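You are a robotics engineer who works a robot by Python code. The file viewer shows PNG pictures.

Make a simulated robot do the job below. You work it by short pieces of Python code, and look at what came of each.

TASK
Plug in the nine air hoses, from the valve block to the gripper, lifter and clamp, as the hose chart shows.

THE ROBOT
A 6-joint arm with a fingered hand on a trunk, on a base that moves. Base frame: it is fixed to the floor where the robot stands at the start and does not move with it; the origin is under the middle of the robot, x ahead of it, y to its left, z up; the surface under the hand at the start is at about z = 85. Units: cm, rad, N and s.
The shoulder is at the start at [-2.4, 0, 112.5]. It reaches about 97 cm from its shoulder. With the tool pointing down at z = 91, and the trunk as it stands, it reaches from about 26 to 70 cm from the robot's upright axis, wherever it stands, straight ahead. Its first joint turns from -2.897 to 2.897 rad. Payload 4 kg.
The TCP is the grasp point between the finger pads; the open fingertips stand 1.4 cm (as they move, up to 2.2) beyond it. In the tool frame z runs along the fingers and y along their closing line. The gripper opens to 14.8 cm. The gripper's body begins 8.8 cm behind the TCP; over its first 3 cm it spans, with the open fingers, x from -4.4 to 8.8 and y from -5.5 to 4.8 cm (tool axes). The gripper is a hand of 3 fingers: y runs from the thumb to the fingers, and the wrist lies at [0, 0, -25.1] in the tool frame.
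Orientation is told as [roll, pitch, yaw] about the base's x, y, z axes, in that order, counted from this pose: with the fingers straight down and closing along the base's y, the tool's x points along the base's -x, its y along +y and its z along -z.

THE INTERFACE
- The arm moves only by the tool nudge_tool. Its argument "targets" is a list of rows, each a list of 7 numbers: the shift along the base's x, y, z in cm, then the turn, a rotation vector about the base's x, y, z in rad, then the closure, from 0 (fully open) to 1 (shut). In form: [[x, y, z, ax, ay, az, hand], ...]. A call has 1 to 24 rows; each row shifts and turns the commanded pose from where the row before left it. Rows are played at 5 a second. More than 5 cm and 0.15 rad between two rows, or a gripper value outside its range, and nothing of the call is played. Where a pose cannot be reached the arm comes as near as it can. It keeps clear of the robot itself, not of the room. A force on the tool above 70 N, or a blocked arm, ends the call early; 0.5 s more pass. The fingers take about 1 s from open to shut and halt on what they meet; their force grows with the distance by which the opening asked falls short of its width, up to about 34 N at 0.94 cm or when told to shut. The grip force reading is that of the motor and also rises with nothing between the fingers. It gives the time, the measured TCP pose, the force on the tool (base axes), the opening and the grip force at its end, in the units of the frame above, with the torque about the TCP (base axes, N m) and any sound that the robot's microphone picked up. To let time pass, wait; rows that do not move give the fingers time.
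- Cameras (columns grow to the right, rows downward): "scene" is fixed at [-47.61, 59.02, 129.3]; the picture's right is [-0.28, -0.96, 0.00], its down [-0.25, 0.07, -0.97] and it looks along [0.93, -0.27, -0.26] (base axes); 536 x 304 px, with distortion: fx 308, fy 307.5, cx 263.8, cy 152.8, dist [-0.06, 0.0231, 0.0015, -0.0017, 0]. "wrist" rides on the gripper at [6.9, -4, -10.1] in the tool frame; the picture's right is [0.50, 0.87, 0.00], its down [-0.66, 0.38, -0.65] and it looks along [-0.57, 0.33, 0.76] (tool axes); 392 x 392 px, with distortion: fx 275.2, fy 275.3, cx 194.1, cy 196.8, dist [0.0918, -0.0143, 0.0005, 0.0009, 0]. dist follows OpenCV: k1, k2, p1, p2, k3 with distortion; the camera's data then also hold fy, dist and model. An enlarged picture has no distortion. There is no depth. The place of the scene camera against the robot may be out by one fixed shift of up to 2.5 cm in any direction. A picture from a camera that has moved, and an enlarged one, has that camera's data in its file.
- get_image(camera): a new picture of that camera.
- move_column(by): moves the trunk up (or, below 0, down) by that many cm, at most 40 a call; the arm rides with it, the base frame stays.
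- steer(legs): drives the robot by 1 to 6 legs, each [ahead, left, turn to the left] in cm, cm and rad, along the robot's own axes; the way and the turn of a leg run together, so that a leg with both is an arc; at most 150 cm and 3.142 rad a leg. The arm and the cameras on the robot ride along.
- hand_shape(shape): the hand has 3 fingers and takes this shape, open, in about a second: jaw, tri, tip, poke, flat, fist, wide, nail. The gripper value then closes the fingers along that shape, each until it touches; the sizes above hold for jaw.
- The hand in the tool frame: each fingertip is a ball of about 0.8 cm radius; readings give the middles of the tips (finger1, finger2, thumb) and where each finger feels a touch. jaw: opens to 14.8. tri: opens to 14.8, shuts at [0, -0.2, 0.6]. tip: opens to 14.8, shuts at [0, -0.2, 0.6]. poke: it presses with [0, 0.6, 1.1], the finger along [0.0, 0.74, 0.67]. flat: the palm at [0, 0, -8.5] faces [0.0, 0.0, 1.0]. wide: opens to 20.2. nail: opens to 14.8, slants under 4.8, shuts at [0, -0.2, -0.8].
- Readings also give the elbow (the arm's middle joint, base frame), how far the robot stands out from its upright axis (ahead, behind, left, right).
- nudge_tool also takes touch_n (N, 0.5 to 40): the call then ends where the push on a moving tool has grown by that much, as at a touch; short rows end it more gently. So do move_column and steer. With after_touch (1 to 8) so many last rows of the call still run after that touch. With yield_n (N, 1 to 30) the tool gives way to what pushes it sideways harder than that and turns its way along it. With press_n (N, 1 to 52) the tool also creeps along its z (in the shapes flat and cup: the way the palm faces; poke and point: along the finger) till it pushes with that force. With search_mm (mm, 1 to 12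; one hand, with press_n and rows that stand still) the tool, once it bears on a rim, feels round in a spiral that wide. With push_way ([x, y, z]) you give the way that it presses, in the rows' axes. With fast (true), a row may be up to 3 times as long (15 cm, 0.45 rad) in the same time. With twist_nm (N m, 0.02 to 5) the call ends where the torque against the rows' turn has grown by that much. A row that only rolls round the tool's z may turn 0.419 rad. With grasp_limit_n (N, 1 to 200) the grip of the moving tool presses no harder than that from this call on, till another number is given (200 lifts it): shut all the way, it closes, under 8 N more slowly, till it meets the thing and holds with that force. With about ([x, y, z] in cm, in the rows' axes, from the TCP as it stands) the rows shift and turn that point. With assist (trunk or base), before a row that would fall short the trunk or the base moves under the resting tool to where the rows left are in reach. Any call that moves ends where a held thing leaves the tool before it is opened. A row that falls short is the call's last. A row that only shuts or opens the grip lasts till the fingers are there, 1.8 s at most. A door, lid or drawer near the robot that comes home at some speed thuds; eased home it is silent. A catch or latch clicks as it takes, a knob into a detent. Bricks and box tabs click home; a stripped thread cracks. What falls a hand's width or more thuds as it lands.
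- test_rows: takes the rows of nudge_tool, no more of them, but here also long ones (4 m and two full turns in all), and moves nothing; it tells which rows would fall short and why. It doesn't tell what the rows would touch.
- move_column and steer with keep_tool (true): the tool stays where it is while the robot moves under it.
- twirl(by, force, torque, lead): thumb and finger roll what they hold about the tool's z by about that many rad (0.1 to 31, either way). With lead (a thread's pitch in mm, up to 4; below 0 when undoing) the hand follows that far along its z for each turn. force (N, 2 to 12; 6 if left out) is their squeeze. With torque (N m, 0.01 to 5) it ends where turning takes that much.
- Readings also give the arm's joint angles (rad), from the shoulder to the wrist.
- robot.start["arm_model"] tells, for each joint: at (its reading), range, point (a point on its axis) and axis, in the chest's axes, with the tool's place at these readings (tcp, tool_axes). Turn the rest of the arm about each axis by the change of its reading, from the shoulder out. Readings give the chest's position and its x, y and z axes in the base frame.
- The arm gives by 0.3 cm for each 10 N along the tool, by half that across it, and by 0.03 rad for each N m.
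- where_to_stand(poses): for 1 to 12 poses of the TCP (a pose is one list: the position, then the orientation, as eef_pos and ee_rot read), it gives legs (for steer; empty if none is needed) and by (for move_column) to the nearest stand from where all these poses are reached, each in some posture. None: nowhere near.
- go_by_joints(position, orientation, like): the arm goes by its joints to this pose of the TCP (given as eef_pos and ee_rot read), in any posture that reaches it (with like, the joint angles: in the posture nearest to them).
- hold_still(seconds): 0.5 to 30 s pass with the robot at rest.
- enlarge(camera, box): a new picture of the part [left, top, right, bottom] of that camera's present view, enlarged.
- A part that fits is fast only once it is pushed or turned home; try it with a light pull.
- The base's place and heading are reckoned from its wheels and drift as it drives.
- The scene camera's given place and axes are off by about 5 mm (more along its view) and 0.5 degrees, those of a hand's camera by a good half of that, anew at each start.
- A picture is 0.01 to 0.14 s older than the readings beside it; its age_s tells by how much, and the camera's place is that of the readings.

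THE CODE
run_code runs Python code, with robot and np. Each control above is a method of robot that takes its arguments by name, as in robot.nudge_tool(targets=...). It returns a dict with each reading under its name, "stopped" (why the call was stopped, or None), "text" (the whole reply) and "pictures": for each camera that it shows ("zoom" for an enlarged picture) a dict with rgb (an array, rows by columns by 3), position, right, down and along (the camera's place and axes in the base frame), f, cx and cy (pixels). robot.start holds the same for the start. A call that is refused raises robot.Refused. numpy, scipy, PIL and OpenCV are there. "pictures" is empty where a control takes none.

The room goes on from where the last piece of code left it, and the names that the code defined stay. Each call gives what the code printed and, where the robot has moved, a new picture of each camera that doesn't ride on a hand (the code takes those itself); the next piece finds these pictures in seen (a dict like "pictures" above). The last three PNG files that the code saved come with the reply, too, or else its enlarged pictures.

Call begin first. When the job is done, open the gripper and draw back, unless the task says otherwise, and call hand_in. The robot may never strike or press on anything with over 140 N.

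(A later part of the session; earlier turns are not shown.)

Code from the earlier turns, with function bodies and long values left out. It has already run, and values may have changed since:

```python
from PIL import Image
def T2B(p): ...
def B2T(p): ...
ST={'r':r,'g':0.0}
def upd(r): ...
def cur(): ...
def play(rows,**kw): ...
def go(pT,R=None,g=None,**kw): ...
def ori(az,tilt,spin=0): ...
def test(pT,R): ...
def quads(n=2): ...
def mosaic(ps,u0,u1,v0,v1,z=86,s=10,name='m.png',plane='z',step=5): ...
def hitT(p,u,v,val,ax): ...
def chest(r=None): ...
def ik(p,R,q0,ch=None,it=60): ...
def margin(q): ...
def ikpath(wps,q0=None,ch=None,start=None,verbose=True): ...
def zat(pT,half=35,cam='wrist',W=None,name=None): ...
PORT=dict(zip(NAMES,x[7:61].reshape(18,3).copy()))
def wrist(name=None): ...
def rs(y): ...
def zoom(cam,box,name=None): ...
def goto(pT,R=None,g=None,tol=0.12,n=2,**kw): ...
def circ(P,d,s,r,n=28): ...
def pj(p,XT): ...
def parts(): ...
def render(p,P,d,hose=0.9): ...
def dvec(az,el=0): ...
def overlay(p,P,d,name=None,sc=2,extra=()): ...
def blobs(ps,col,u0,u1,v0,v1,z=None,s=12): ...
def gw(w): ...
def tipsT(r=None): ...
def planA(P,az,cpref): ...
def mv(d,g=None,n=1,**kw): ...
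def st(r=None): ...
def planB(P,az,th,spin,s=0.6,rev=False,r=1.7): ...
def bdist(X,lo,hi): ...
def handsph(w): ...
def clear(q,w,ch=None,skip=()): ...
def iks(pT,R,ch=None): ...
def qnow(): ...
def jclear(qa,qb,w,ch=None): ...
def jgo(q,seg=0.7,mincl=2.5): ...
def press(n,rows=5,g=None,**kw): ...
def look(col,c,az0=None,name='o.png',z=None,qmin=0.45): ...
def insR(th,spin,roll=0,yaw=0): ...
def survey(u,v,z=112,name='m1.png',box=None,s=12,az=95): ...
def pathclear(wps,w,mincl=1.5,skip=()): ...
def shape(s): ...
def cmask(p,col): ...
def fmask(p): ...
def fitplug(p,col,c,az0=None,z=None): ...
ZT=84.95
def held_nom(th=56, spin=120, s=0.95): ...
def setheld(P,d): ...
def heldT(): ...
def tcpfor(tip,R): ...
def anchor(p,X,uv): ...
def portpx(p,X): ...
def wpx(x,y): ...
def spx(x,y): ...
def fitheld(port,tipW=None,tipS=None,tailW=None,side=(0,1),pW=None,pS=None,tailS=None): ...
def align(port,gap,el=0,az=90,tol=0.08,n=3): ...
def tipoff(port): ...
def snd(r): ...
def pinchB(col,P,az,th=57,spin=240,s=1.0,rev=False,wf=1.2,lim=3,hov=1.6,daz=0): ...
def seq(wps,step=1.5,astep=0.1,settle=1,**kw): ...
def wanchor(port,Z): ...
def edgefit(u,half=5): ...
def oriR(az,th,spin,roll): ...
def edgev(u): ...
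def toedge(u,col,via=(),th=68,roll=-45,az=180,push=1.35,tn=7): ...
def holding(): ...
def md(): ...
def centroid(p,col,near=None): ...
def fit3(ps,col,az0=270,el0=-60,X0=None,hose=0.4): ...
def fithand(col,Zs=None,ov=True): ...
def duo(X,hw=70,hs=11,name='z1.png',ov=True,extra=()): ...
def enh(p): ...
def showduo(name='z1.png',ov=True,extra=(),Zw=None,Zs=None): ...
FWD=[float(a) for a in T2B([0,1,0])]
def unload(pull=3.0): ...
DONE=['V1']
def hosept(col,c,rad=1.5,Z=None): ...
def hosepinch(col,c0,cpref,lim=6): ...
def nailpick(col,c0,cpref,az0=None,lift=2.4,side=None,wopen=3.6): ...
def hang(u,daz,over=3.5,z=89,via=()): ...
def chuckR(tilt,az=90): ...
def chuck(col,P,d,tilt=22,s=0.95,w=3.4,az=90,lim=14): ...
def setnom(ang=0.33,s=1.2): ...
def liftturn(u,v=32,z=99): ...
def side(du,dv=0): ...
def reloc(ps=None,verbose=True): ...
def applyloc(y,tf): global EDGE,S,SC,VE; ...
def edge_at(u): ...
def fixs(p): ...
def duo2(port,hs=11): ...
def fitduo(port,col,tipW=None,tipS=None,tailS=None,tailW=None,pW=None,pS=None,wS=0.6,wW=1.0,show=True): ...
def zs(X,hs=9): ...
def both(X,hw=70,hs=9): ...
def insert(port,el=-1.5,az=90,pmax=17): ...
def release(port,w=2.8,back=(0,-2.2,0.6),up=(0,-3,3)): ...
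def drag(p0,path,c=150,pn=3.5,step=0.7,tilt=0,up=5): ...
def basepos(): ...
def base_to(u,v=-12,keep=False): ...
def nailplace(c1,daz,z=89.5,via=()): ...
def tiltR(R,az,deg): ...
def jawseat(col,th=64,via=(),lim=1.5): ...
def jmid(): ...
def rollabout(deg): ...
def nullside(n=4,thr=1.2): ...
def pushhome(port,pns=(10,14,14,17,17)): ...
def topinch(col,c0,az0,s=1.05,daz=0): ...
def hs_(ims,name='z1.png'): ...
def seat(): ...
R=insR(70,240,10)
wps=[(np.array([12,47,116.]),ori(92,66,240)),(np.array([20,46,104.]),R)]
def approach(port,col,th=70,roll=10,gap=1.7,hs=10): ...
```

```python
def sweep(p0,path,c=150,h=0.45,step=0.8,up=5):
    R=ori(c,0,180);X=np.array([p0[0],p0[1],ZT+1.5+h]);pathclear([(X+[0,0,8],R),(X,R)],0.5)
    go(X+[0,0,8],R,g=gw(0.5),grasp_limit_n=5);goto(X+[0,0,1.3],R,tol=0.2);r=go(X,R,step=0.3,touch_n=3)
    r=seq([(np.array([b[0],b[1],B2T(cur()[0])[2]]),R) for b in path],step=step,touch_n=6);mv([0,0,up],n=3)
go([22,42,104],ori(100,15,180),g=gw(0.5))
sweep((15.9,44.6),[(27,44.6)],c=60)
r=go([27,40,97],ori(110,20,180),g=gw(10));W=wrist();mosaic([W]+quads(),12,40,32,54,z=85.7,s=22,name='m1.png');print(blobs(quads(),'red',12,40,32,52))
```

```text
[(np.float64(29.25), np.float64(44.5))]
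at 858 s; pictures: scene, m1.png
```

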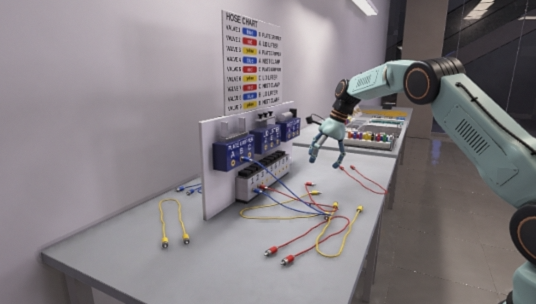

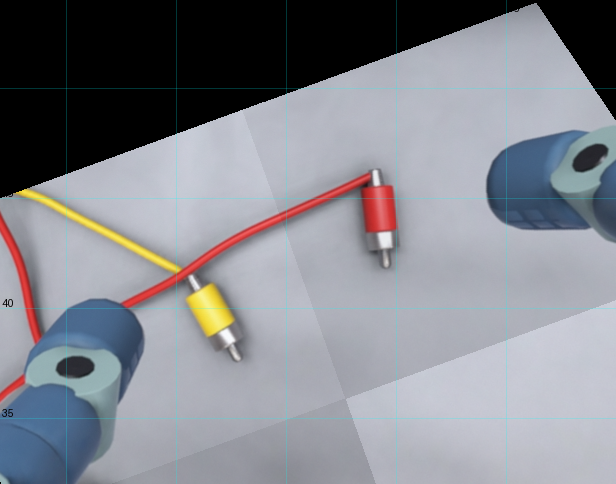

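```python
def hang(u,daz,over=3.0,z=89,via=()):
    ve=edge_at(u);c=ST['held']['c'];R=ori(c+daz,0,180);p0=B2T(cur()[0]);vE=ve-over-2.14
    pts=[np.array([v[0],v[1],z]) for v in via] or [np.array([(p0[0]+2*u)/3,(p0[1]+2*23)/3,z])]
    pts+=[np.array([u,min(23,p0[1]),z])]
    wps=[(np.array([p0[0],p0[1],z]),cur()[1])]+[(p,ori(c+daz*(k+1)/len(pts),0,180)) for k,p in enumerate(pts)]+[(np.array([u,vE+2,ZT+1.5]),R),(np.array([u,vE,ZT+0.3]),R)]
    pathclear(wps,7)
    r=seq(wps,step=1.8,astep=0.1,settle=2)
    if r['stopped'] or not holding(): st();raise Exception('lost on the way')
    mv([0,0,0],g=gw(2.4),n=5);mv([0,0,0],g=gw(4),n=5);mv([0,0,1],g=gw(6),n=4);r=mv([0,-1,5],n=4)
    ST['hangim']=zs([u,16,81],30)['rgb'][:,70:466];Image.fromarray(ST['hangim']).save('z2.png')
def findhang(col,u,z0=79.5):
    shape('tri');Rc=chuckR(22);ve=edge_at(u);X0=B2T(cur()[0])
    wps=[(np.array([u,ve-7,max(92,X0[2])]),ori(215,0,180)),(np.array([u,ve-7.5,z0+3]),Rc)];pathclear(wps,7)
    mv([0,0,0],g=gw(7),n=3);r=seq(wps,step=3,astep=0.12,settle=3)
    G=np.array([u,ve-2.4,z0]);Z1=zat(G,85);Z2=zs(G,20)
    P,d,qs=fit3([Z1,Z2],col,el0=-80)
    hs_([overlay(Z1,P,d,sc=1),overlay(Z2,P,d,sc=1)],'z3.png')
    if min(qs)<0.55: raise Exception('poor fit')
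    return P,d
def chuck(col,P,d,tilt=22,s=0.95,w=3.4,az=90,lim=12):
    Rc=chuckR(tilt,az);zt=B2T(Rc[:,2]);G=P+d*s;X=G-0.58*zt;out=-dvec(az)
    r=goto(X+out*3.5+[0,0,0.3],Rc,g=gw(w+0.6),tol=0.2);mv([0,0,0],n=2)
    Z1=zat(G,66);Z2=zs(G,14);P,d,qs=fit3([Z1,Z2],col,az0=np.degrees(np.arctan2(d[1],d[0])),el0=max(-88,np.degrees(np.arcsin(d[2]))),X0=P+d)
    G=P+d*s;X=G-0.58*zt-out*0.1
    r=go(X,Rc,g=gw(w),step=0.6,touch_n=2.5)
    if not r['stopped']: r=goto(X,Rc,tol=0.15,n=1)
    print('at',B2T(cur()[0])-X,ST['r'].get('touch'));ims=[overlay(zat(G,66),P,d,sc=1),overlay(zs(G,14),P,d,sc=1)[:,100:436]]
    r=mv([0,0,0],g=1.0,n=8,grasp_limit_n=5);r=mv(out*0.5,n=4,grasp_limit_n=lim);st()
    ims+=[zat(B2T(cur()[0]),66)['rgb'],zs(B2T(cur()[0]),14)['rgb'][:,100:436]];hs_(ims)
    if not holding(): raise Exception('chuck failed')
    setnom(0.22,1.05)
base_to(-2,-11)
P,az,c=nailpick('red',(29.2,44.5),245,275,side=-1);print(az,c)
hang(24,(270-az)%360 if (270-az)%360<180 else (270-az)%360-360)
P,d=findhang('red',24)
```

```text
base [ -2.2  -11.02] 0.836 None
plug red [29.08 45.46 85.68] az -83.4 q 0.78
STOPPED stopped in row 8: the force on the tool changed by as much as was asked; the commanded pose now lies on the row's line, as far along as the tool got
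touch z [85.82 85.93 85.95] None
T [29.75 44.12 87.14] F [-0.93 -0.32  0.3 ] w 1.74 ff 3.6 tips [[1.28, 0.67, -0.84], [-1.26, 0.67, -0.86], [0.04, -1.6, -0.84]] touch [[0.99, 0.43, -0.97], [-0.8, 0.86, -0.89], [0.18, -1.07, -0.9]] | None []
-83.36103547590506 246.63896452409494
code68:6: RuntimeWarning: Mean of empty slice.
  k=dt>0.8*dt.max();yy,xx=np.nonzero(k);return xx.mean(),yy.mean()
numpy/_core/_methods.py:144: RuntimeWarning: invalid value encountered in scalar divide
  ret = ret.dtype.type(ret / rcount)
code26:39: RuntimeWarning: invalid value encountered in cast
  cv2.fillConvexPoly(im,cv2.convexHull(np.round(q*16).astype(np.int32)),255*val,cv2.LINE_AA,4)
fit3 [nan nan nan] az 270 el -80 [-0.0, -0.0]
code26:45: RuntimeWarning: invalid value encountered in cast
  f=lambda X:np.round(((pj(p,X)+0.5)*sc-0.5)*16).astype(np.int32)
Traceback (most recent call last):
  File "code112", line 36, in <module>
    P,d=findhang('red',24)
        ~~~~~~~~^^^^^^^^^^
  File "code112", line 19, in findhang
    if min(qs)<0.55: raise Exception('poor fit')
                     ^^^^^^^^^^^^^^^^^^^^^^^^^^^
Exception: poor fit
at 895 s; pictures: scene, z1.png, z2.png, z3.png
```

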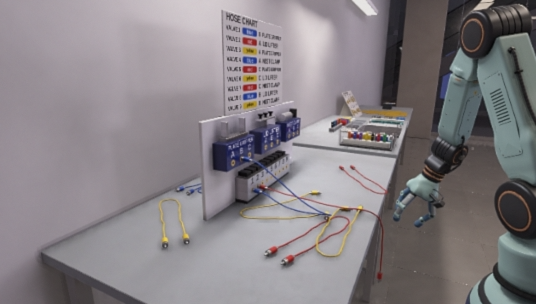

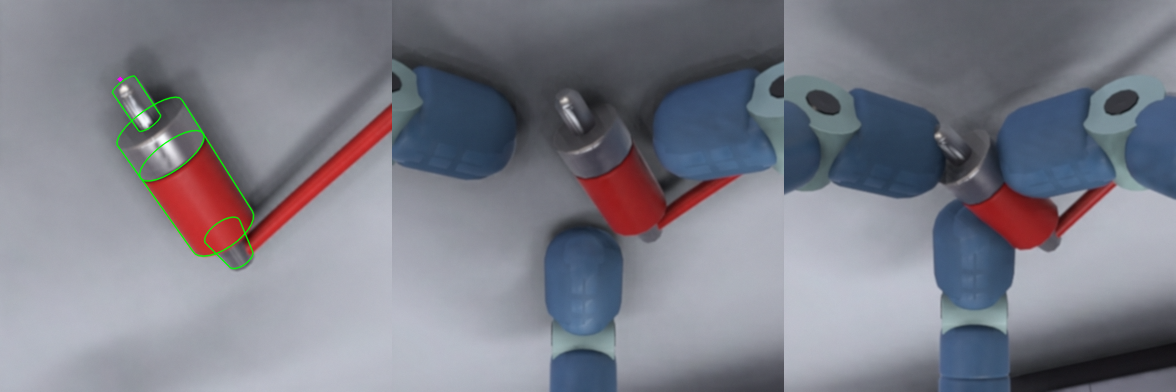

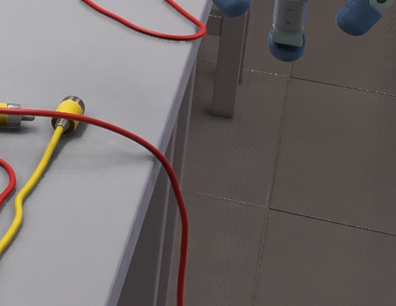

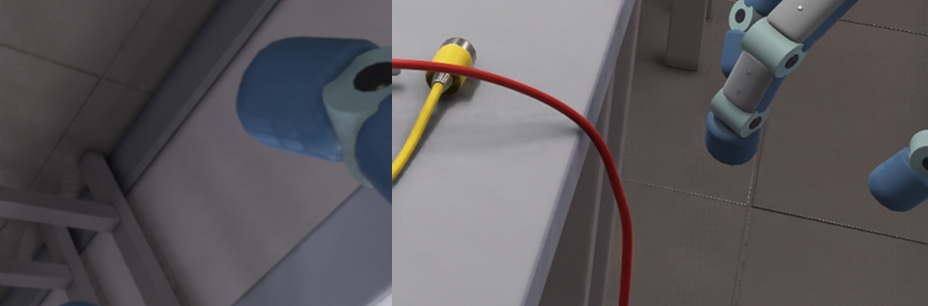

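```python
Sx=fixs(robot.start['pictures']['scene']);print(hitT(Sx,379,275,15.3,1))
base_to(-8,-17)
Rc=chuckR(22);G=hitT(Sx,379,275,15.3,1)
wps=[(np.array([G[0],7,72.]),Rc),(G+[0,-7,3],Rc),(G,Rc)];ikpath(wps)
print(test(wps[1][0],Rc)['text'])
```

```text
[19.46 15.3  61.48]
base [ -7.74 -16.7 ] 0.836 None
  q [ 0.97  0.55  0.    2.39  1.88  0.49 -2.79] margin 0.10 err 0.000 minq6 0.48 elbow [ 10.81  -2.03 128.92] wrist [19.45 -2.4  95.24]
  q [ 0.91  0.78  0.    2.3   2.17  0.54 -3.05] margin -0.04 err 0.000 minq6 0.48 elbow [ 14.81   1.79 122.06] wrist [19.45 -1.1  87.72]
  q [ 0.76  0.86  0.    2.12  2.18  0.47 -2.9 ] margin -0.04 err 0.000 minq6 0.47 elbow [ 13.14   5.67 118.91] wrist [19.45  5.9  84.72]
every row is in reach
fingertips at the last pose, as now bent (base frame): [[18.7, -3.1, 64.7], [24.1, -8.1, 64.7], [17.4, -9.9, 62.3]]
at 896 s; pictures: scene
```

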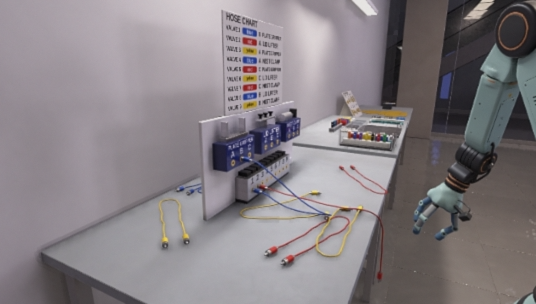

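```python
import inspect, types
names=[k for k,v in globals().items() if isinstance(v,types.FunctionType)]
st();print(qnow(),basepos())
p=zoom('scene',[230,120,536,304],'z1.png');w=wrist('z2.png')
```

```text
T [18.36  4.11 82.67] F [-0.83  0.45  0.6 ] w 7.01 ff 0.0 tips [[3.73, 2.06, 0.63], [-3.72, 2.01, 0.58], [0.03, -4.29, 0.61]] touch None | None []
[ 1.08  0.2   0.    2.48  1.29  0.52 -2.24] [ -7.74 -16.7 ]
at 896 s; pictures: z1.png, z2.png
```

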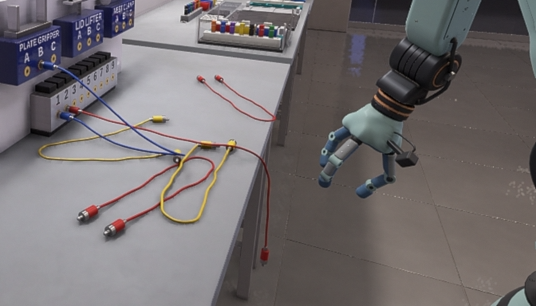

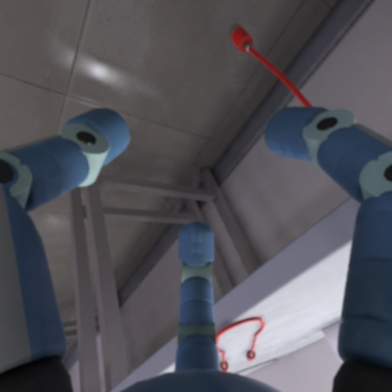

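```python
W=wrist();G=np.array([18,15.3,63.])
Z1=zoom('wrist',[205,5,275,75]);Z2=zs(G,16)
P,d,qs=fit3([Z1,Z2],'red',el0=-80)
hs_([overlay(Z1,P,d,sc=1),overlay(Z2,P,d,sc=1)],'z3.png')
G=P+d*0.95
cp,cR=chest();print(B2T(cp))
for dz in (0,-8,-15):
  for tilt in (10,15,22):
    for az in (70,80,90,100):
        R=chuckR(tilt,az);ch=(cp+[0,0,dz],cR)
        q,e=ik(T2B(G),R,qnow(),ch,it=80)
        print(dz,tilt,az,q,'m %.2f e %.3f'%(margin(q),e),clear(q,4,ch))
```

```text
fit3 [15.09 14.88 65.38] az 186 el -89 [np.float32(0.96), np.float32(0.94)]
[ -7.83 -23.54 102.6 ]
0 10 70 [ 0.59  0.72  0.    2.18  2.11  0.16 -2.31] m 0.39 e 0.000 (1.57, 'table', 'fl')
0 10 80 [ 0.6   0.72  0.    2.17  1.94  0.19 -2.33] m 0.39 e 0.000 (1.7, 'table', 'fl')
0 10 90 [ 0.62  0.72  0.    2.16  1.77  0.21 -2.35] m 0.41 e 0.000 (1.75, 'table', 'fl')
0 10 100 [ 0.63  0.73  0.    2.14  1.61  0.23 -2.38] m 0.42 e 0.000 (1.7, 'table', 'fl')
0 15 70 [ 0.6   0.72  0.    2.24  2.53  0.28 -2.74] m 0.26 e 0.000 (2.83, 'table', 'palm')
0 15 80 [ 0.62  0.73  0.    2.23  2.33  0.3  -2.74] m 0.26 e 0.000 (2.93, 'table', 'palm')
0 15 90 [ 0.65  0.73  0.    2.21  2.12  0.31 -2.73] m 0.27 e 0.000 (2.97, 'table', 'palm')
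0 15 100 [ 0.67  0.74  0.    2.18  1.91  0.33 -2.72] m 0.29 e 0.000 (2.93, 'table', 'palm')
0 22 70 [ 0.61  0.74  0.    2.31  2.72  0.48 -2.95] m 0.05 e 0.000 (4.13, 'table', 'palm')
0 22 80 [ 0.65  0.75  0.    2.29  2.52  0.49 -2.97] m 0.03 e 0.000 (4.29, 'table', 'palm')
0 22 90 [ 0.69  0.76  0.    2.26  2.32  0.49 -2.97] m 0.03 e 0.000 (4.34, 'table', 'palm')
0 22 100 [ 0.72  0.76  0.    2.23  2.1   0.48 -2.96] m 0.05 e 0.000 (4.29, 'table', 'palm')
-8 10 70 [ 0.61  0.49  0.    2.24  1.06  0.17 -1.27] m 0.33 e 0.000 (1.57, 'table', 'fl')
-8 10 80 [ 0.63  0.5   0.    2.23  1.08  0.21 -1.48] m 0.33 e 0.000 (1.7, 'table', 'fl')
-8 10 90 [ 0.64  0.5   0.    2.22  1.06  0.25 -1.64] m 0.35 e 0.000 (1.75, 'table', 'fl')
-8 10 100 [ 0.66  0.51  0.    2.2   1.01  0.29 -1.78] m 0.36 e 0.000 (1.7, 'table', 'fl')
-8 15 70 [ 0.62  0.49  0.    2.3   1.91  0.18 -2.13] m 0.26 e 0.000 (2.83, 'table', 'palm')
-8 15 80 [ 0.65  0.49  0.    2.29  1.72  0.23 -2.14] m 0.28 e 0.000 (2.93, 'table', 'palm')
-8 15 90 [ 0.67  0.5   0.    2.27  1.56  0.27 -2.17] m 0.29 e 0.000 (2.97, 'table', 'palm')
-8 15 100 [ 0.7   0.51  0.    2.25  1.4   0.32 -2.2 ] m 0.32 e 0.000 (2.93, 'table', 'palm')
-8 22 70 [ 0.64  0.5   0.    2.39  2.48  0.34 -2.72] m 0.18 e 0.000 (4.13, 'table', 'palm')
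-8 22 80 [ 0.68  0.5   0.    2.37  2.23  0.37 -2.67] m 0.20 e 0.000 (4.29, 'table', 'palm')
-8 22 90 [ 0.72  0.52  0.    2.34  1.98  0.4  -2.64] m 0.23 e 0.000 (4.34, 'table', 'palm')
-8 22 100 [ 0.75  0.53  0.    2.3   1.75  0.43 -2.61] m 0.27 e 0.000 (4.29, 'table', 'palm')
-15 10 70 [ 0.63  0.31  0.    2.25  0.54  0.3  -0.75] m 0.32 e 0.000 (1.57, 'table', 'fl')
-15 10 80 [ 0.65  0.31  0.    2.24  0.61  0.33 -1.01] m 0.33 e 0.000 (1.7, 'table', 'fl')
-15 10 90 [ 0.66  0.32  0.    2.23  0.64  0.37 -1.23] m 0.34 e 0.000 (1.75, 'table', 'fl')
-15 10 100 [ 0.68  0.33  0.    2.21  0.66  0.41 -1.42] m 0.36 e 0.000 (1.7, 'table', 'fl')
-15 15 70 [ 0.64  0.29  0.    2.31  0.95  0.22 -1.17] m 0.25 e 0.000 (2.83, 'table', 'palm')
-15 15 80 [ 0.67  0.3   0.    2.3   1.    0.28 -1.41] m 0.26 e 0.000 (2.93, 'table', 'palm')
-15 15 90 [ 0.7   0.31  0.    2.28  0.99  0.34 -1.6 ] m 0.28 e 0.000 (2.97, 'table', 'palm')
-15 15 100 [ 0.72  0.32  0.    2.26  0.95  0.4  -1.75] m 0.31 e 0.000 (2.93, 'table', 'palm')
-15 22 70 [ 0.66  0.28  0.    2.4   1.88  0.23 -2.11] m 0.16 e 0.000 (4.13, 'table', 'palm')
-15 22 80 [ 0.71  0.29  0.    2.38  1.67  0.3  -2.11] m 0.18 e 0.000 (4.29, 'table', 'palm')
-15 22 90 [ 0.75  0.31  0.    2.35  1.5   0.37 -2.14] m 0.21 e 0.000 (4.34, 'table', 'palm')
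-15 22 100 [ 0.78  0.33  0.    2.32  1.34  0.45 -2.18] m 0.25 e 0.000 (4.29, 'table', 'palm')
at 896 s; pictures: z3.png
```

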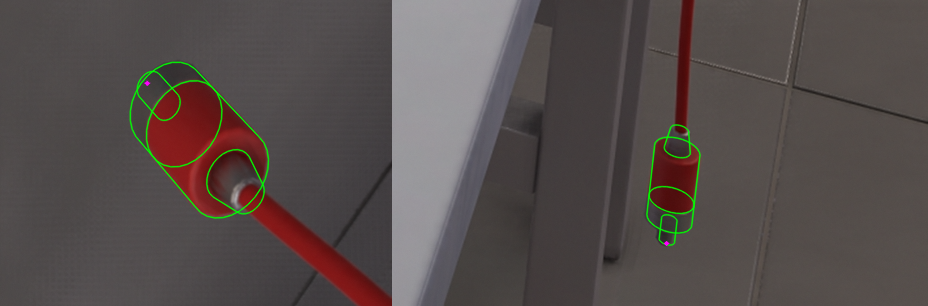

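```python
r=upd(robot.move_column(by=-9));st();print(B2T(chest()[0]),qnow())
Rc=chuckR(25);X=G-0.58*B2T(Rc[:,2])
wps=[(X+[0,-8,6],Rc),(X+[0,-5,0.5],Rc)]
print(ikpath(wps+[(X,Rc)]));print(pathclear(wps,7))
r=seq(wps,step=3,astep=0.1,settle=3);st()
Z1=zat(G,75);Z2=zs(G,18)
P,d,qs=fit3([Z1,Z2],'red',el0=-85,X0=G)
hs_([overlay(Z1,P,d,sc=1),overlay(Z2,P,d,sc=1)],'z3.png')
```

```text
T [18.29  4.09 73.68] F [-0.15 -0.28 -0.1 ] w 7.01 ff 0.1 tips [[3.73, 2.06, 0.63], [-3.72, 2.01, 0.58], [0.03, -4.29, 0.61]] touch None | None []
[ -7.65 -22.62  93.45] [ 1.12  0.17  0.    2.5   1.29  0.56 -2.26]
  q [ 1.    0.23  0.    2.57  1.68  0.54 -2.56] margin -0.01 err 0.000 minq6 0.54 elbow [  2.34  -5.16 126.01] wrist [15.07 -3.97 93.68]
  q [ 0.88  0.42  0.    2.51  2.01  0.55 -2.82] margin -0.01 err 0.000 minq6 0.54 elbow [  6.55  -0.55 121.88] wrist [15.07 -0.96 88.17]
  q [ 0.77  0.44  0.    2.4   2.01  0.48 -2.69] margin -0.01 err 0.000 minq6 0.48 elbow [  5.55   1.37 121.01] wrist [15.07  4.03 87.67]
(array([ 0.77,  0.44,  0.  ,  2.4 ,  2.01,  0.48, -2.69]), np.float64(-0.006220324390344256), np.float64(8.392867400284304e-05), np.float64(0.483975653682236))
Traceback (most recent call last):
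  File "code120", line 4, in <module>
    print(ikpath(wps+[(X,Rc)]));print(pathclear(wps,7))
                                      ~~~~~~~~~^^^^^^^
  File "code45", line 11, in pathclear
    if worst[0]<mincl or mm<0.03 or me>0.01: raise Exception('path: %s margin %.2f err %.3f q %s'%(worst,mm,me,q))
                                             ^^^^^^^^^^^^^^^^^^^^^^^^^^^^^^^^^^^^^^^^^^^^^^^^^^^^^^^^^^^^^^^^^^^^^
Exception: path: (47.27, 'valve', 'pip') margin -0.01 err 0.000 q [ 0.88  0.42  0.    2.51  2.01  0.55 -2.82]
at 898 s; pictures: scene
```

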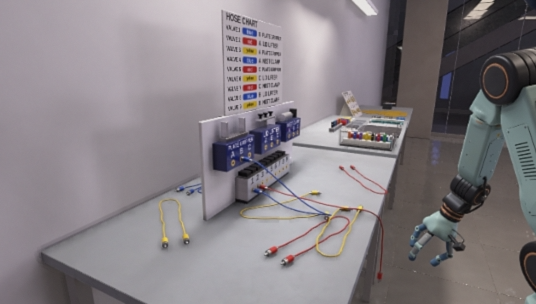

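```python
base_to(-10,-20,keep=True);st()
print(ikpath(wps+[(X,Rc)]));print(pathclear(wps,7))
r=seq(wps,step=3,astep=0.1,settle=3);st()
Z1=zat(G,75);Z2=zs(G,18)
P,d,qs=fit3([Z1,Z2],'red',el0=-85,X0=G)
hs_([overlay(Z1,P,d,sc=1),overlay(Z2,P,d,sc=1)],'z3.png')
```

```text
base [ -9.94 -20.19] 0.831 None
T [18.56  4.15 73.49] F [0.38 0.62 0.1 ] w 7.01 ff 0.1 tips [[3.73, 2.06, 0.63], [-3.72, 2.01, 0.58], [0.03, -4.29, 0.61]] touch None | None []
  q [ 0.95  0.27  0.    2.46  1.59  0.52 -2.42] margin 0.11 err 0.000 minq6 0.52 elbow [  0.85  -7.27 125.23] wrist [15.07 -3.97 93.67]
  q [ 0.85  0.44  0.    2.39  1.89  0.51 -2.65] margin 0.11 err 0.000 minq6 0.51 elbow [  4.49  -2.99 121.23] wrist [15.07 -0.96 88.17]
  q [ 0.75  0.47  0.    2.28  1.85  0.45 -2.5 ] margin 0.11 err 0.000 minq6 0.45 elbow [  3.78  -1.07 120.16] wrist [15.07  4.03 87.67]
(array([ 0.75,  0.47,  0.  ,  2.28,  1.85,  0.45, -2.5 ]), np.float64(0.10698409808080056), np.float64(6.764249300555207e-05), np.float64(0.4484229629544337))
(47.28, 'valve', 'pip')
T [15.02  9.56 65.68] F [ 0.16  0.28 -0.17] w 7.01 ff 0.1 tips [[3.73, 2.06, 0.63], [-3.72, 2.01, 0.58], [0.03, -4.29, 0.61]] touch None | None []
fit3 [15.09 14.88 65.46] az 187 el -88 [np.float32(0.93), np.float32(0.91)]
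at 901 s; pictures: scene, z3.png
```

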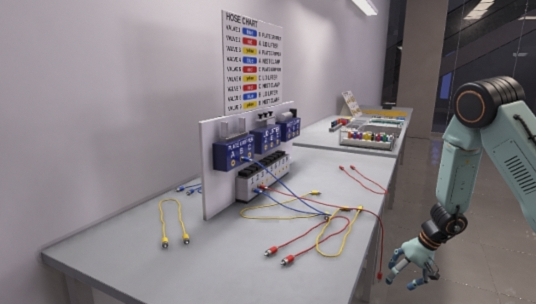

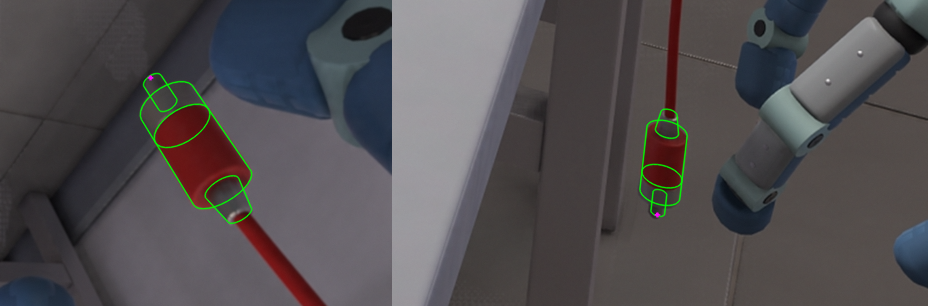

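```python
chuck('red',P,d,tilt=25,lim=10)
```

```text
fit3 [15.06 14.87 65.44] az 184 el -88 [np.float32(0.9), np.float32(0.93)]
at [ 0.03 -0.05  0.11] None
T [14.75 14.24 65.05] F [ 0.47 -0.79  0.8 ] w 1.25 ff 10.3 tips [[1.15, 0.62, 0.55], [-1.07, 0.57, 0.47], [-0.03, -1.32, 0.55]] touch [[0.72, 0.4, 0.51], [-0.63, 0.36, 0.48], [0.07, -0.82, 0.72]] | None []
at 909 s; pictures: scene, z1.png
```

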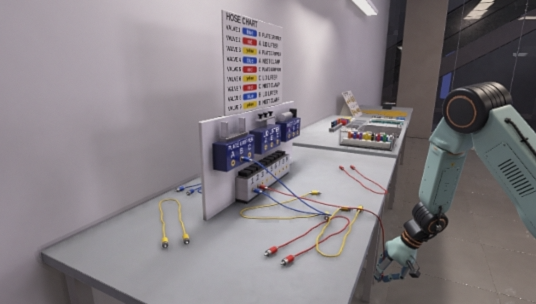

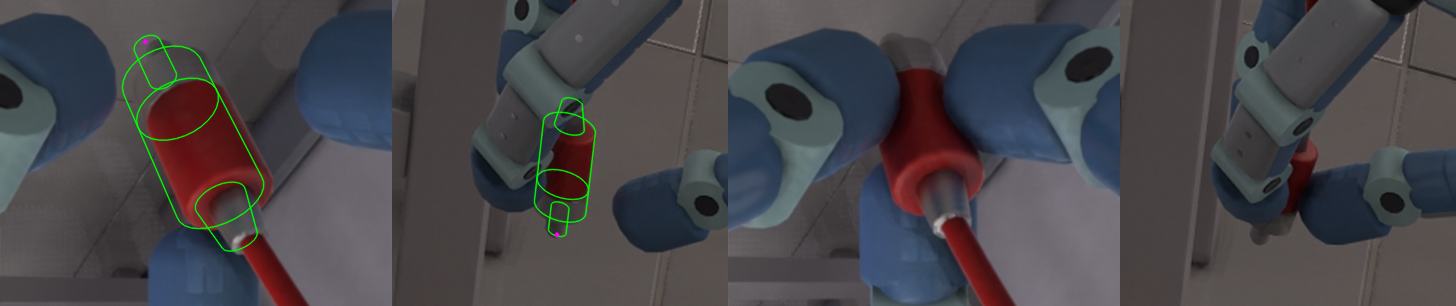

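```python
r=mv([0,-1.5,4],n=3);st()
r=upd(robot.move_column(by=18));st();print(B2T(chest()[0]),qnow(),holding())
both_=zoom('scene',[230,120,536,304],'z1.png')
```

```text
T [14.96 12.74 69.2 ] F [ 0.26 -0.72  0.  ] w 1.25 ff 9.8 tips [[1.15, 0.62, 0.55], [-1.07, 0.57, 0.47], [-0.03, -1.32, 0.55]] touch [[0.7, 0.4, 0.48], [-0.66, 0.42, 0.49], [0.01, -0.8, 0.67]] | None []
T [15.   12.64 87.04] F [ 0.14 -0.   -0.9 ] w 1.23 ff 9.7 tips [[1.15, 0.62, 0.55], [-1.12, 0.59, 0.53], [-0.03, -1.32, 0.55]] touch [[0.72, 0.39, 0.39], [-0.56, 0.44, 0.41], [0.14, -0.83, 0.68]] | None []
[ -9.99 -25.86 111.35] [ 0.8   0.41  0.    2.33  1.65  0.41 -2.36] True
at 912 s; pictures: scene, z1.png
```

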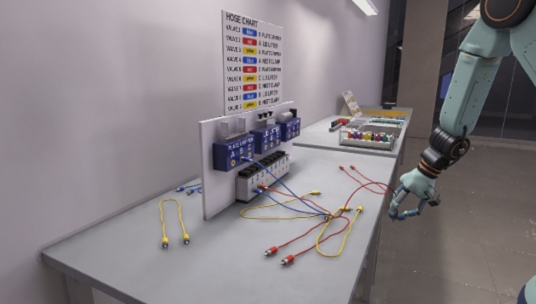

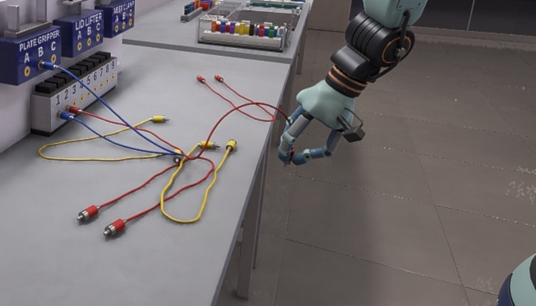

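```python
liftturn(19,33,102)
base_to(-4,-11,keep=True);st();print(qnow())
r=seq([(np.array([18,40,104.]),insR(68,240,10))],step=2,astep=0.1,settle=3);st()
y,tf,n=reloc();w=wrist('z2.png')
```

```text
T [ 18.9   33.01 102.05] F [-0.22 -0.2  -0.5 ] w 1.26 ff 9.8 tips [[1.19, 0.6, 0.58], [-1.13, 0.59, 0.49], [-0.03, -1.32, 0.55]] touch [[0.71, 0.39, 0.44], [-0.57, 0.45, 0.57], [-0.02, -0.78, 0.58]] | None []
base [ -4.42 -10.79] 0.832 None
T [ 18.78  33.01 101.98] F [-0.26  0.72 -0.8 ] w 1.26 ff 10.0 tips [[1.19, 0.6, 0.58], [-1.13, 0.59, 0.49], [-0.03, -1.32, 0.55]] touch [[0.69, 0.46, 0.53], [-0.66, 0.49, 0.54], [0.0, -0.77, 0.56]] | None []
[0.87 0.36 0.   2.09 1.47 1.02 0.72]
T [ 18.03  40.17 103.91] F [ 0.07  0.37 -0.25] w 1.26 ff 9.6 tips [[1.1, 0.63, 0.59], [-1.13, 0.59, 0.49], [-0.03, -1.32, 0.55]] touch [[0.62, 0.34, 0.52], [-0.62, 0.33, 0.49], [0.01, -0.75, 0.63]] | None []
reloc n 4 shift [-0.08 -0.04  0.05] rot deg 0.07 rms 0.06
at 924 s; pictures: scene, z2.png
```

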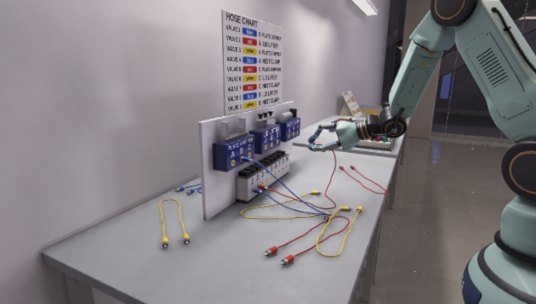

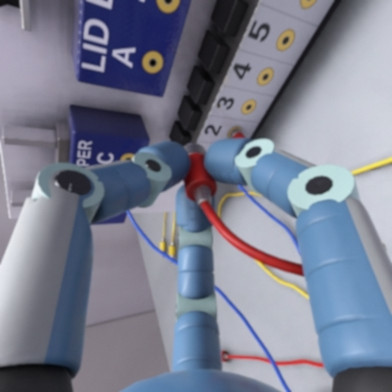

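```python
approach('LA','red',th=72,roll=10)
fitduo('LA','red',show=False);showduo('z3.png',ov=True)
```

```text
(2.87, 'L', 'tip')
T [ 16.5   51.84 102.33] F [-0.19 -0.04 -0.02] w 1.26 ff 9.9 tips [[1.1, 0.63, 0.59], [-1.13, 0.59, 0.49], [-0.03, -1.32, 0.55]] touch [[0.74, 0.37, 0.48], [-0.55, 0.43, 0.48], [-0.03, -0.75, 0.65]] | None []
tip-port [ 0.06 -2.    0.09] az 90.2 el -10.8 res [] offW [ 0.1   0.03 -0.06] s [1.3  1.14 1.48] dist [1.29 1.15 1.42] tool d [ 0.03 -0.13  0.99]
at 926 s; pictures: scene, z2.png, z3.png
```

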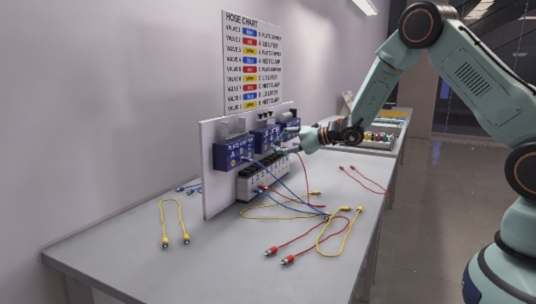

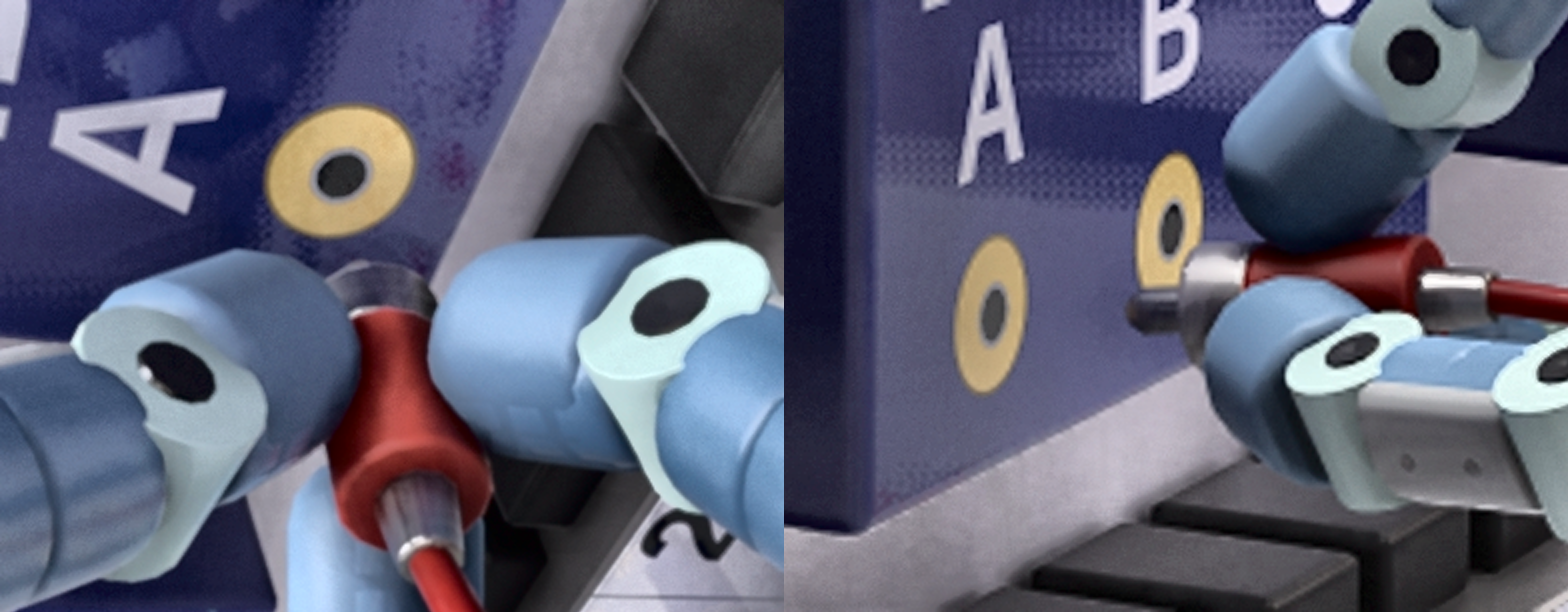

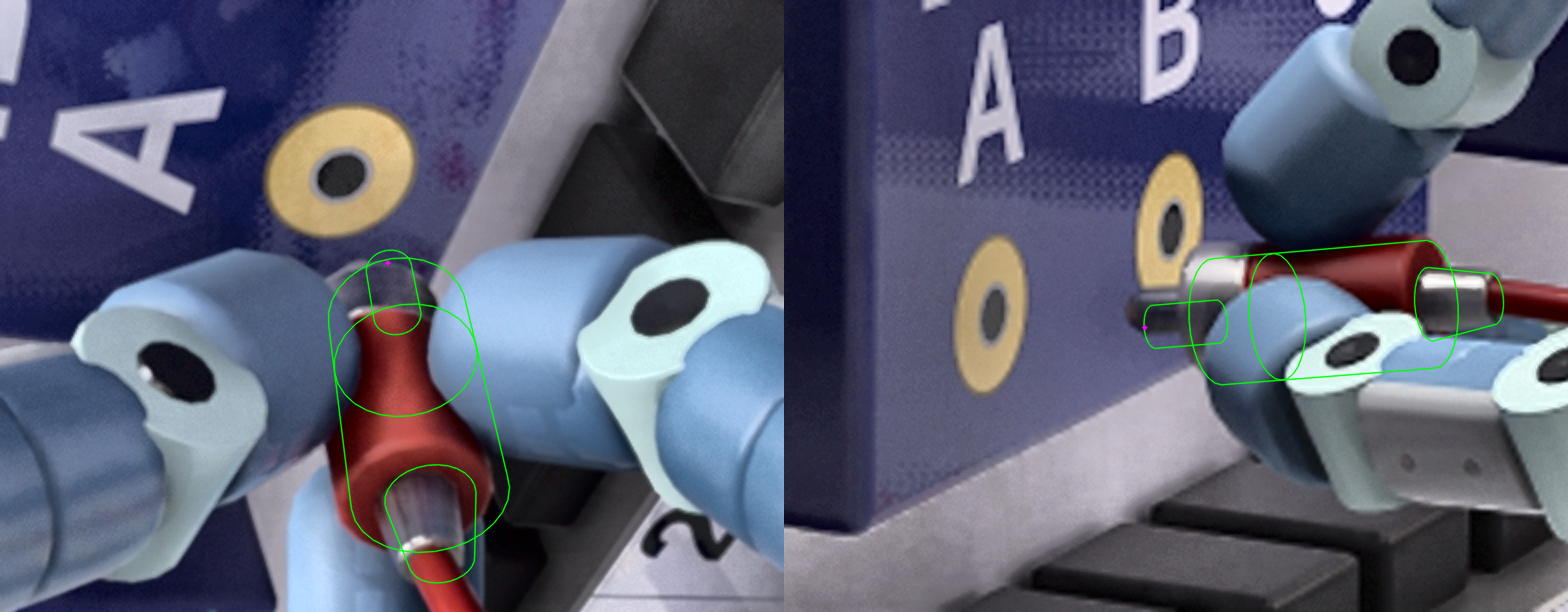

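```python
fitduo('LA','red',tipS=(1128,313),tailS=(1493,294),tailW=(430,560),tipW=(374,274),wS=0.1,wW=0.6)
```

```text
tip-port [-0.06 -1.88  0.21] az 91.8 el -8.9 res [-1.45  0.3   0.29  0.13  1.96  0.94 -1.36  0.65] offW [ 0.1   0.03 -0.06] s [1.14 1.06 1.41] dist [1.36 1.12 1.37] tool d [-0.01 -0.16  0.99]
at 926 s; pictures: z2.png
```

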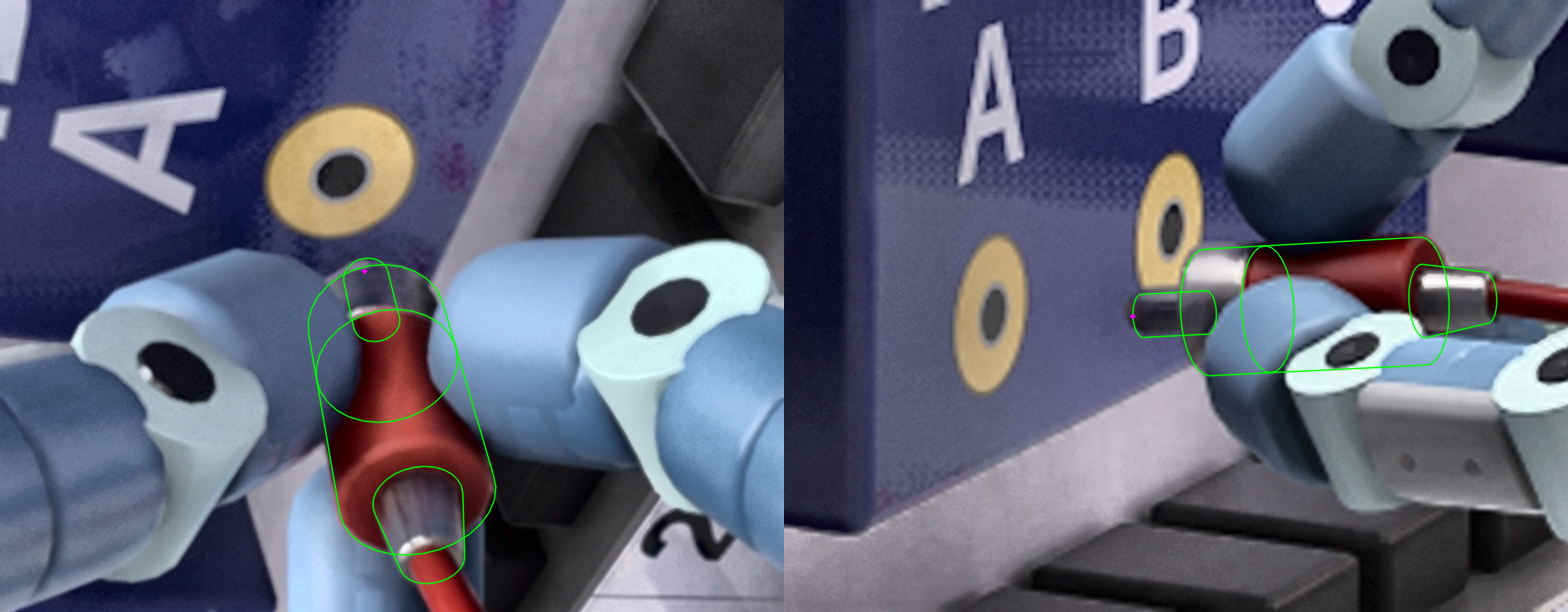

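```python
ok=insert('LA');print(ok)
if ok: release('LA',w=2.8)
```

```text
tip-port [-0.01 -0.4  -0.03] [-0.    1.   -0.03]
contact [0.05 0.34 0.14] F [-1.66 -5.84 -1.07] []
10 [-0.02  0.49  0.1 ] F [-1.57 -8.61 -0.74] w 1.29 [] None
14 [0.06 0.56 0.01] F [ -1.36 -12.41  -0.97] w 1.31 [] None
14 [0.06 0.58 0.03] F [ -1.93 -13.68  -0.96] w 1.33 [] None
17 [-0.02  0.64  0.14] F [ -1.58 -15.91  -1.26] w 1.35 [] None
17 [-0.01  0.66  0.14] F [ -2.14 -16.85  -1.22] w 1.36 [] None
False
at 941 s; pictures: scene, z1.png
```

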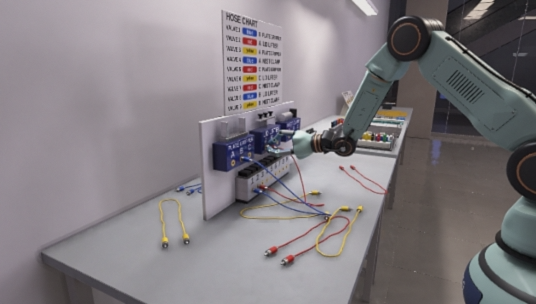

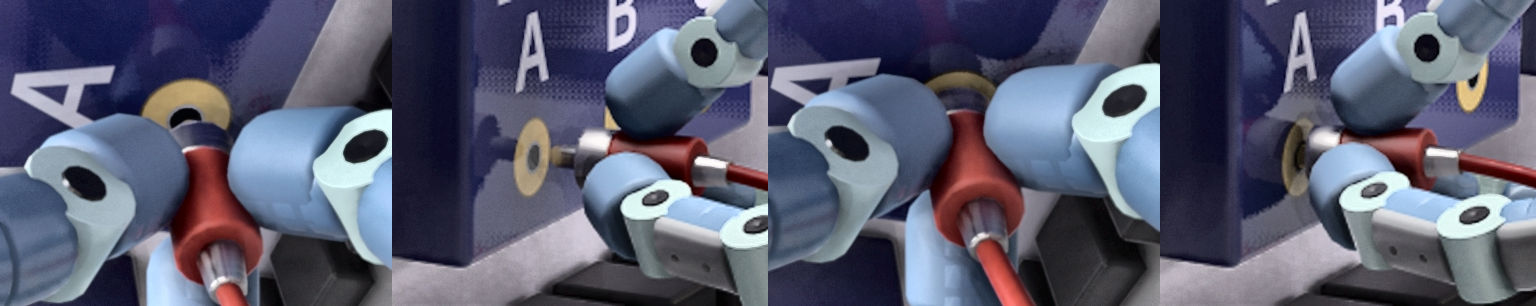

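```python
r=play([list(T2B([0,-0.12,0]))+[0,0,0,1.0]]+[[0,0,0,0,0,0,1.0]]*3);st();nullside(3,1.0);st()
duo2('LA',9);showduo('z2.png',ov=True)
```

```text
T [ 16.42  54.34 101.84] F [ -1.57 -13.66  -0.05] w 1.36 ff 21.6 tips [[1.11, 0.8, 0.47], [-0.99, 0.63, 0.39], [0.1, -1.06, 0.42]] touch [[0.67, 0.44, 0.44], [-0.67, 0.38, 0.39], [0.0, -0.59, 0.46]] | None []
 null [ -0.52 -13.71  -0.89]
 null [ -0.24 -11.83  -0.13]
T [ 16.28  54.56 101.83] F [ -0.24 -11.83  -0.13] w 1.36 ff 22.0 tips [[1.11, 0.8, 0.47], [-0.99, 0.63, 0.39], [0.1, -1.06, 0.42]] touch [[0.68, 0.51, 0.46], [-0.56, 0.44, 0.38], [0.0, -0.68, 0.5]] | None []
at 944 s; pictures: scene, z2.png
```

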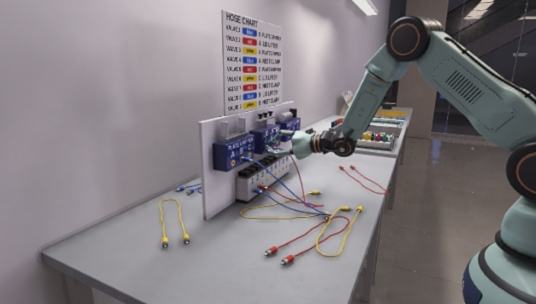

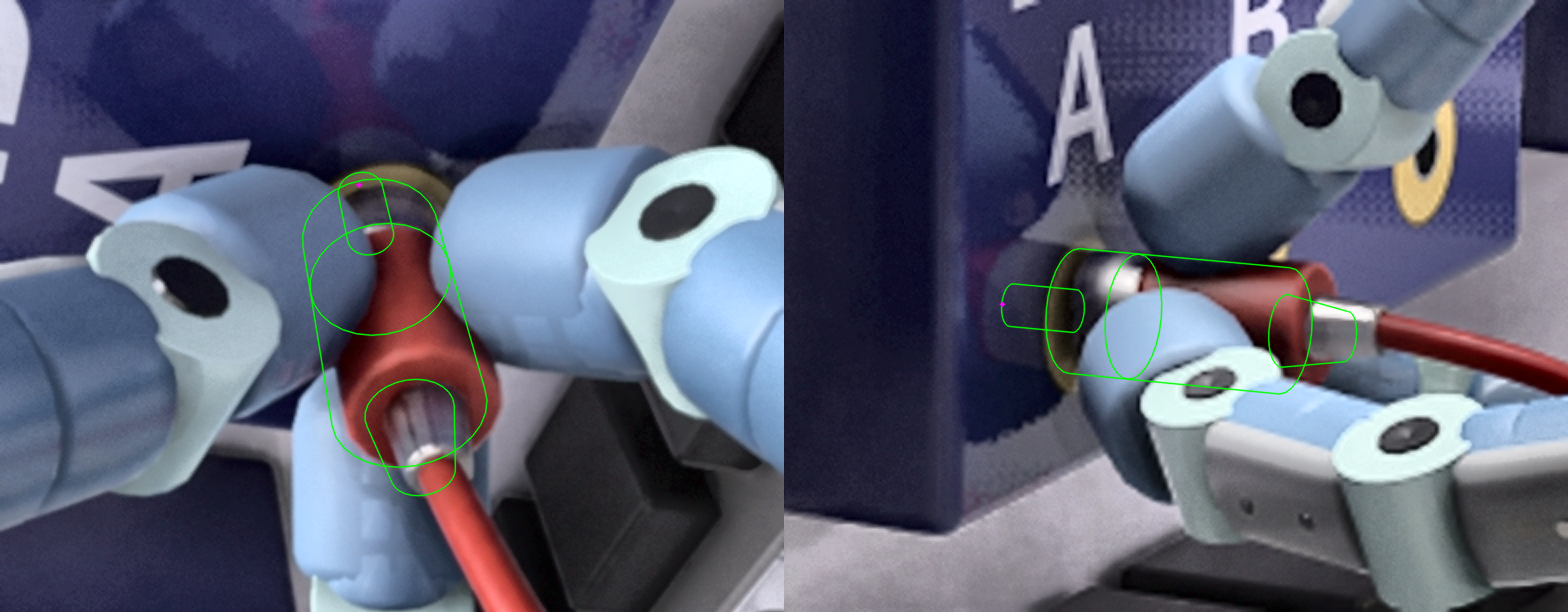

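```python
ok=pushhome('LA',pns=(14,14,17,17));print(ok)
duo2('LA',9);showduo('z3.png',ov=False)
```

```text
14 [-0.12  1.15  0.07] F [ -0.26 -12.44   0.31] w 1.36 ['heard: snap'] None
True
at 946 s; pictures: scene, z3.png
```

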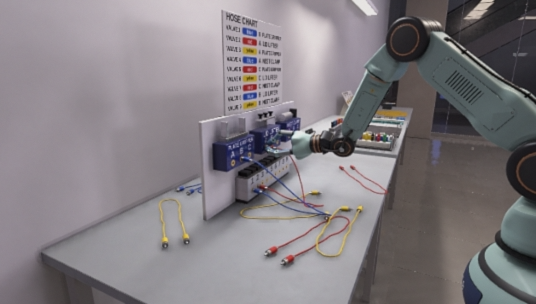

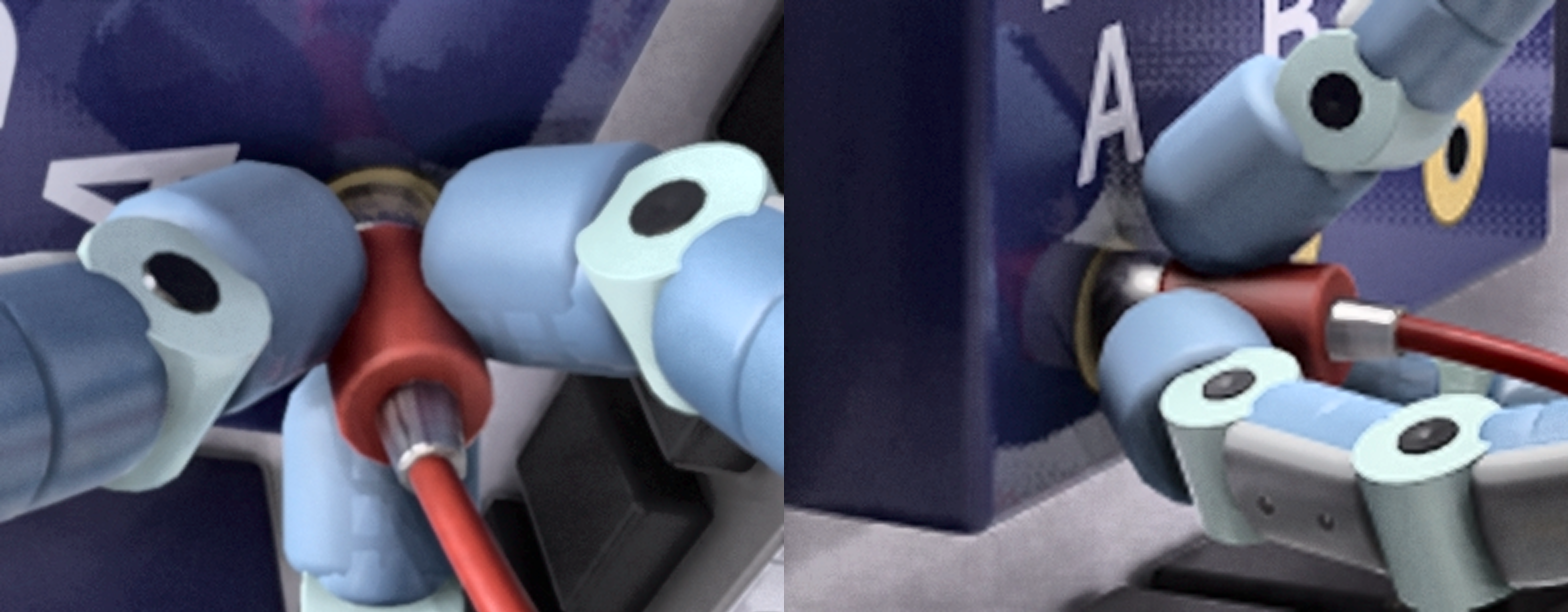

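```python
release('LA',w=2.8)
def insert(port,el=-1.5,az=90,pmax=17):
    X=PORT[port]+[0,-1.3,0];r=align(port,0.45,el=el,az=az);ims=[both(X)];snap=False
    for k in range(10):
        e=tipoff(port);cor=[-e[0]*0.8,0,-e[2]*0.8] if e[1]<-0.05 else [0,0,0]
        r=play([list(T2B(np.array([0,0.22,0])+cor))+[0,0,0,ST['g']]]+[[0,0,0,0,0,0,ST['g']]]*3)
        F=B2T(r['mean force']);snap|=bool(snd(r))
        if F[1]<-4.5 or r['stopped'] or not holding(): break
    print('contact',tipoff(port),'F',F,snd(r))
    if holding():
        for pn in (10,14,14,pmax,pmax):
            if snap: break
            if tipoff(port)[1]>0.22: nullside(2,1.2)
            r=play([[0,0,0,0,0,0,1.0]]*8,press_n=pn,push_way=FWD,grasp_limit_n=22);snap|=any('snap' in s or 'click' in s for s in snd(r))
            print(pn,tipoff(port),'F',B2T(r['mean force']),'w',r['gripper_width'],snd(r),r['stopped'])
            if not holding() or (pn==10 and tipoff(port)[1]<0.22): break
    ims.append(both(X));Image.fromarray(np.hstack(ims)).save('z1.png');return snap
r=mv([0,-3,7],g=gw(6),n=3)
survey(14,32,z=114,box=(-25,45,14,60),s=16);print(DONE)
```

```text
pull [1.12 4.21 0.39] [-0.16  0.92  0.04]
T [ 16.38  54.3  101.52] F [ 0.02  0.57 -0.3 ] w 2.68 ff 0.1 tips [[1.9, 1.11, 0.61], [-1.86, 0.89, 0.64], [0.04, -2.22, 0.59]] touch None | None []
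blue []
red []
yellow [(21.59, 40.06), (6.74, 31.2), (13.62, 27.44), (15.49, 23.18)]
['V1', 'GB', 'V2', 'LA']
at 960 s; pictures: scene, z2.png, m1.png
```

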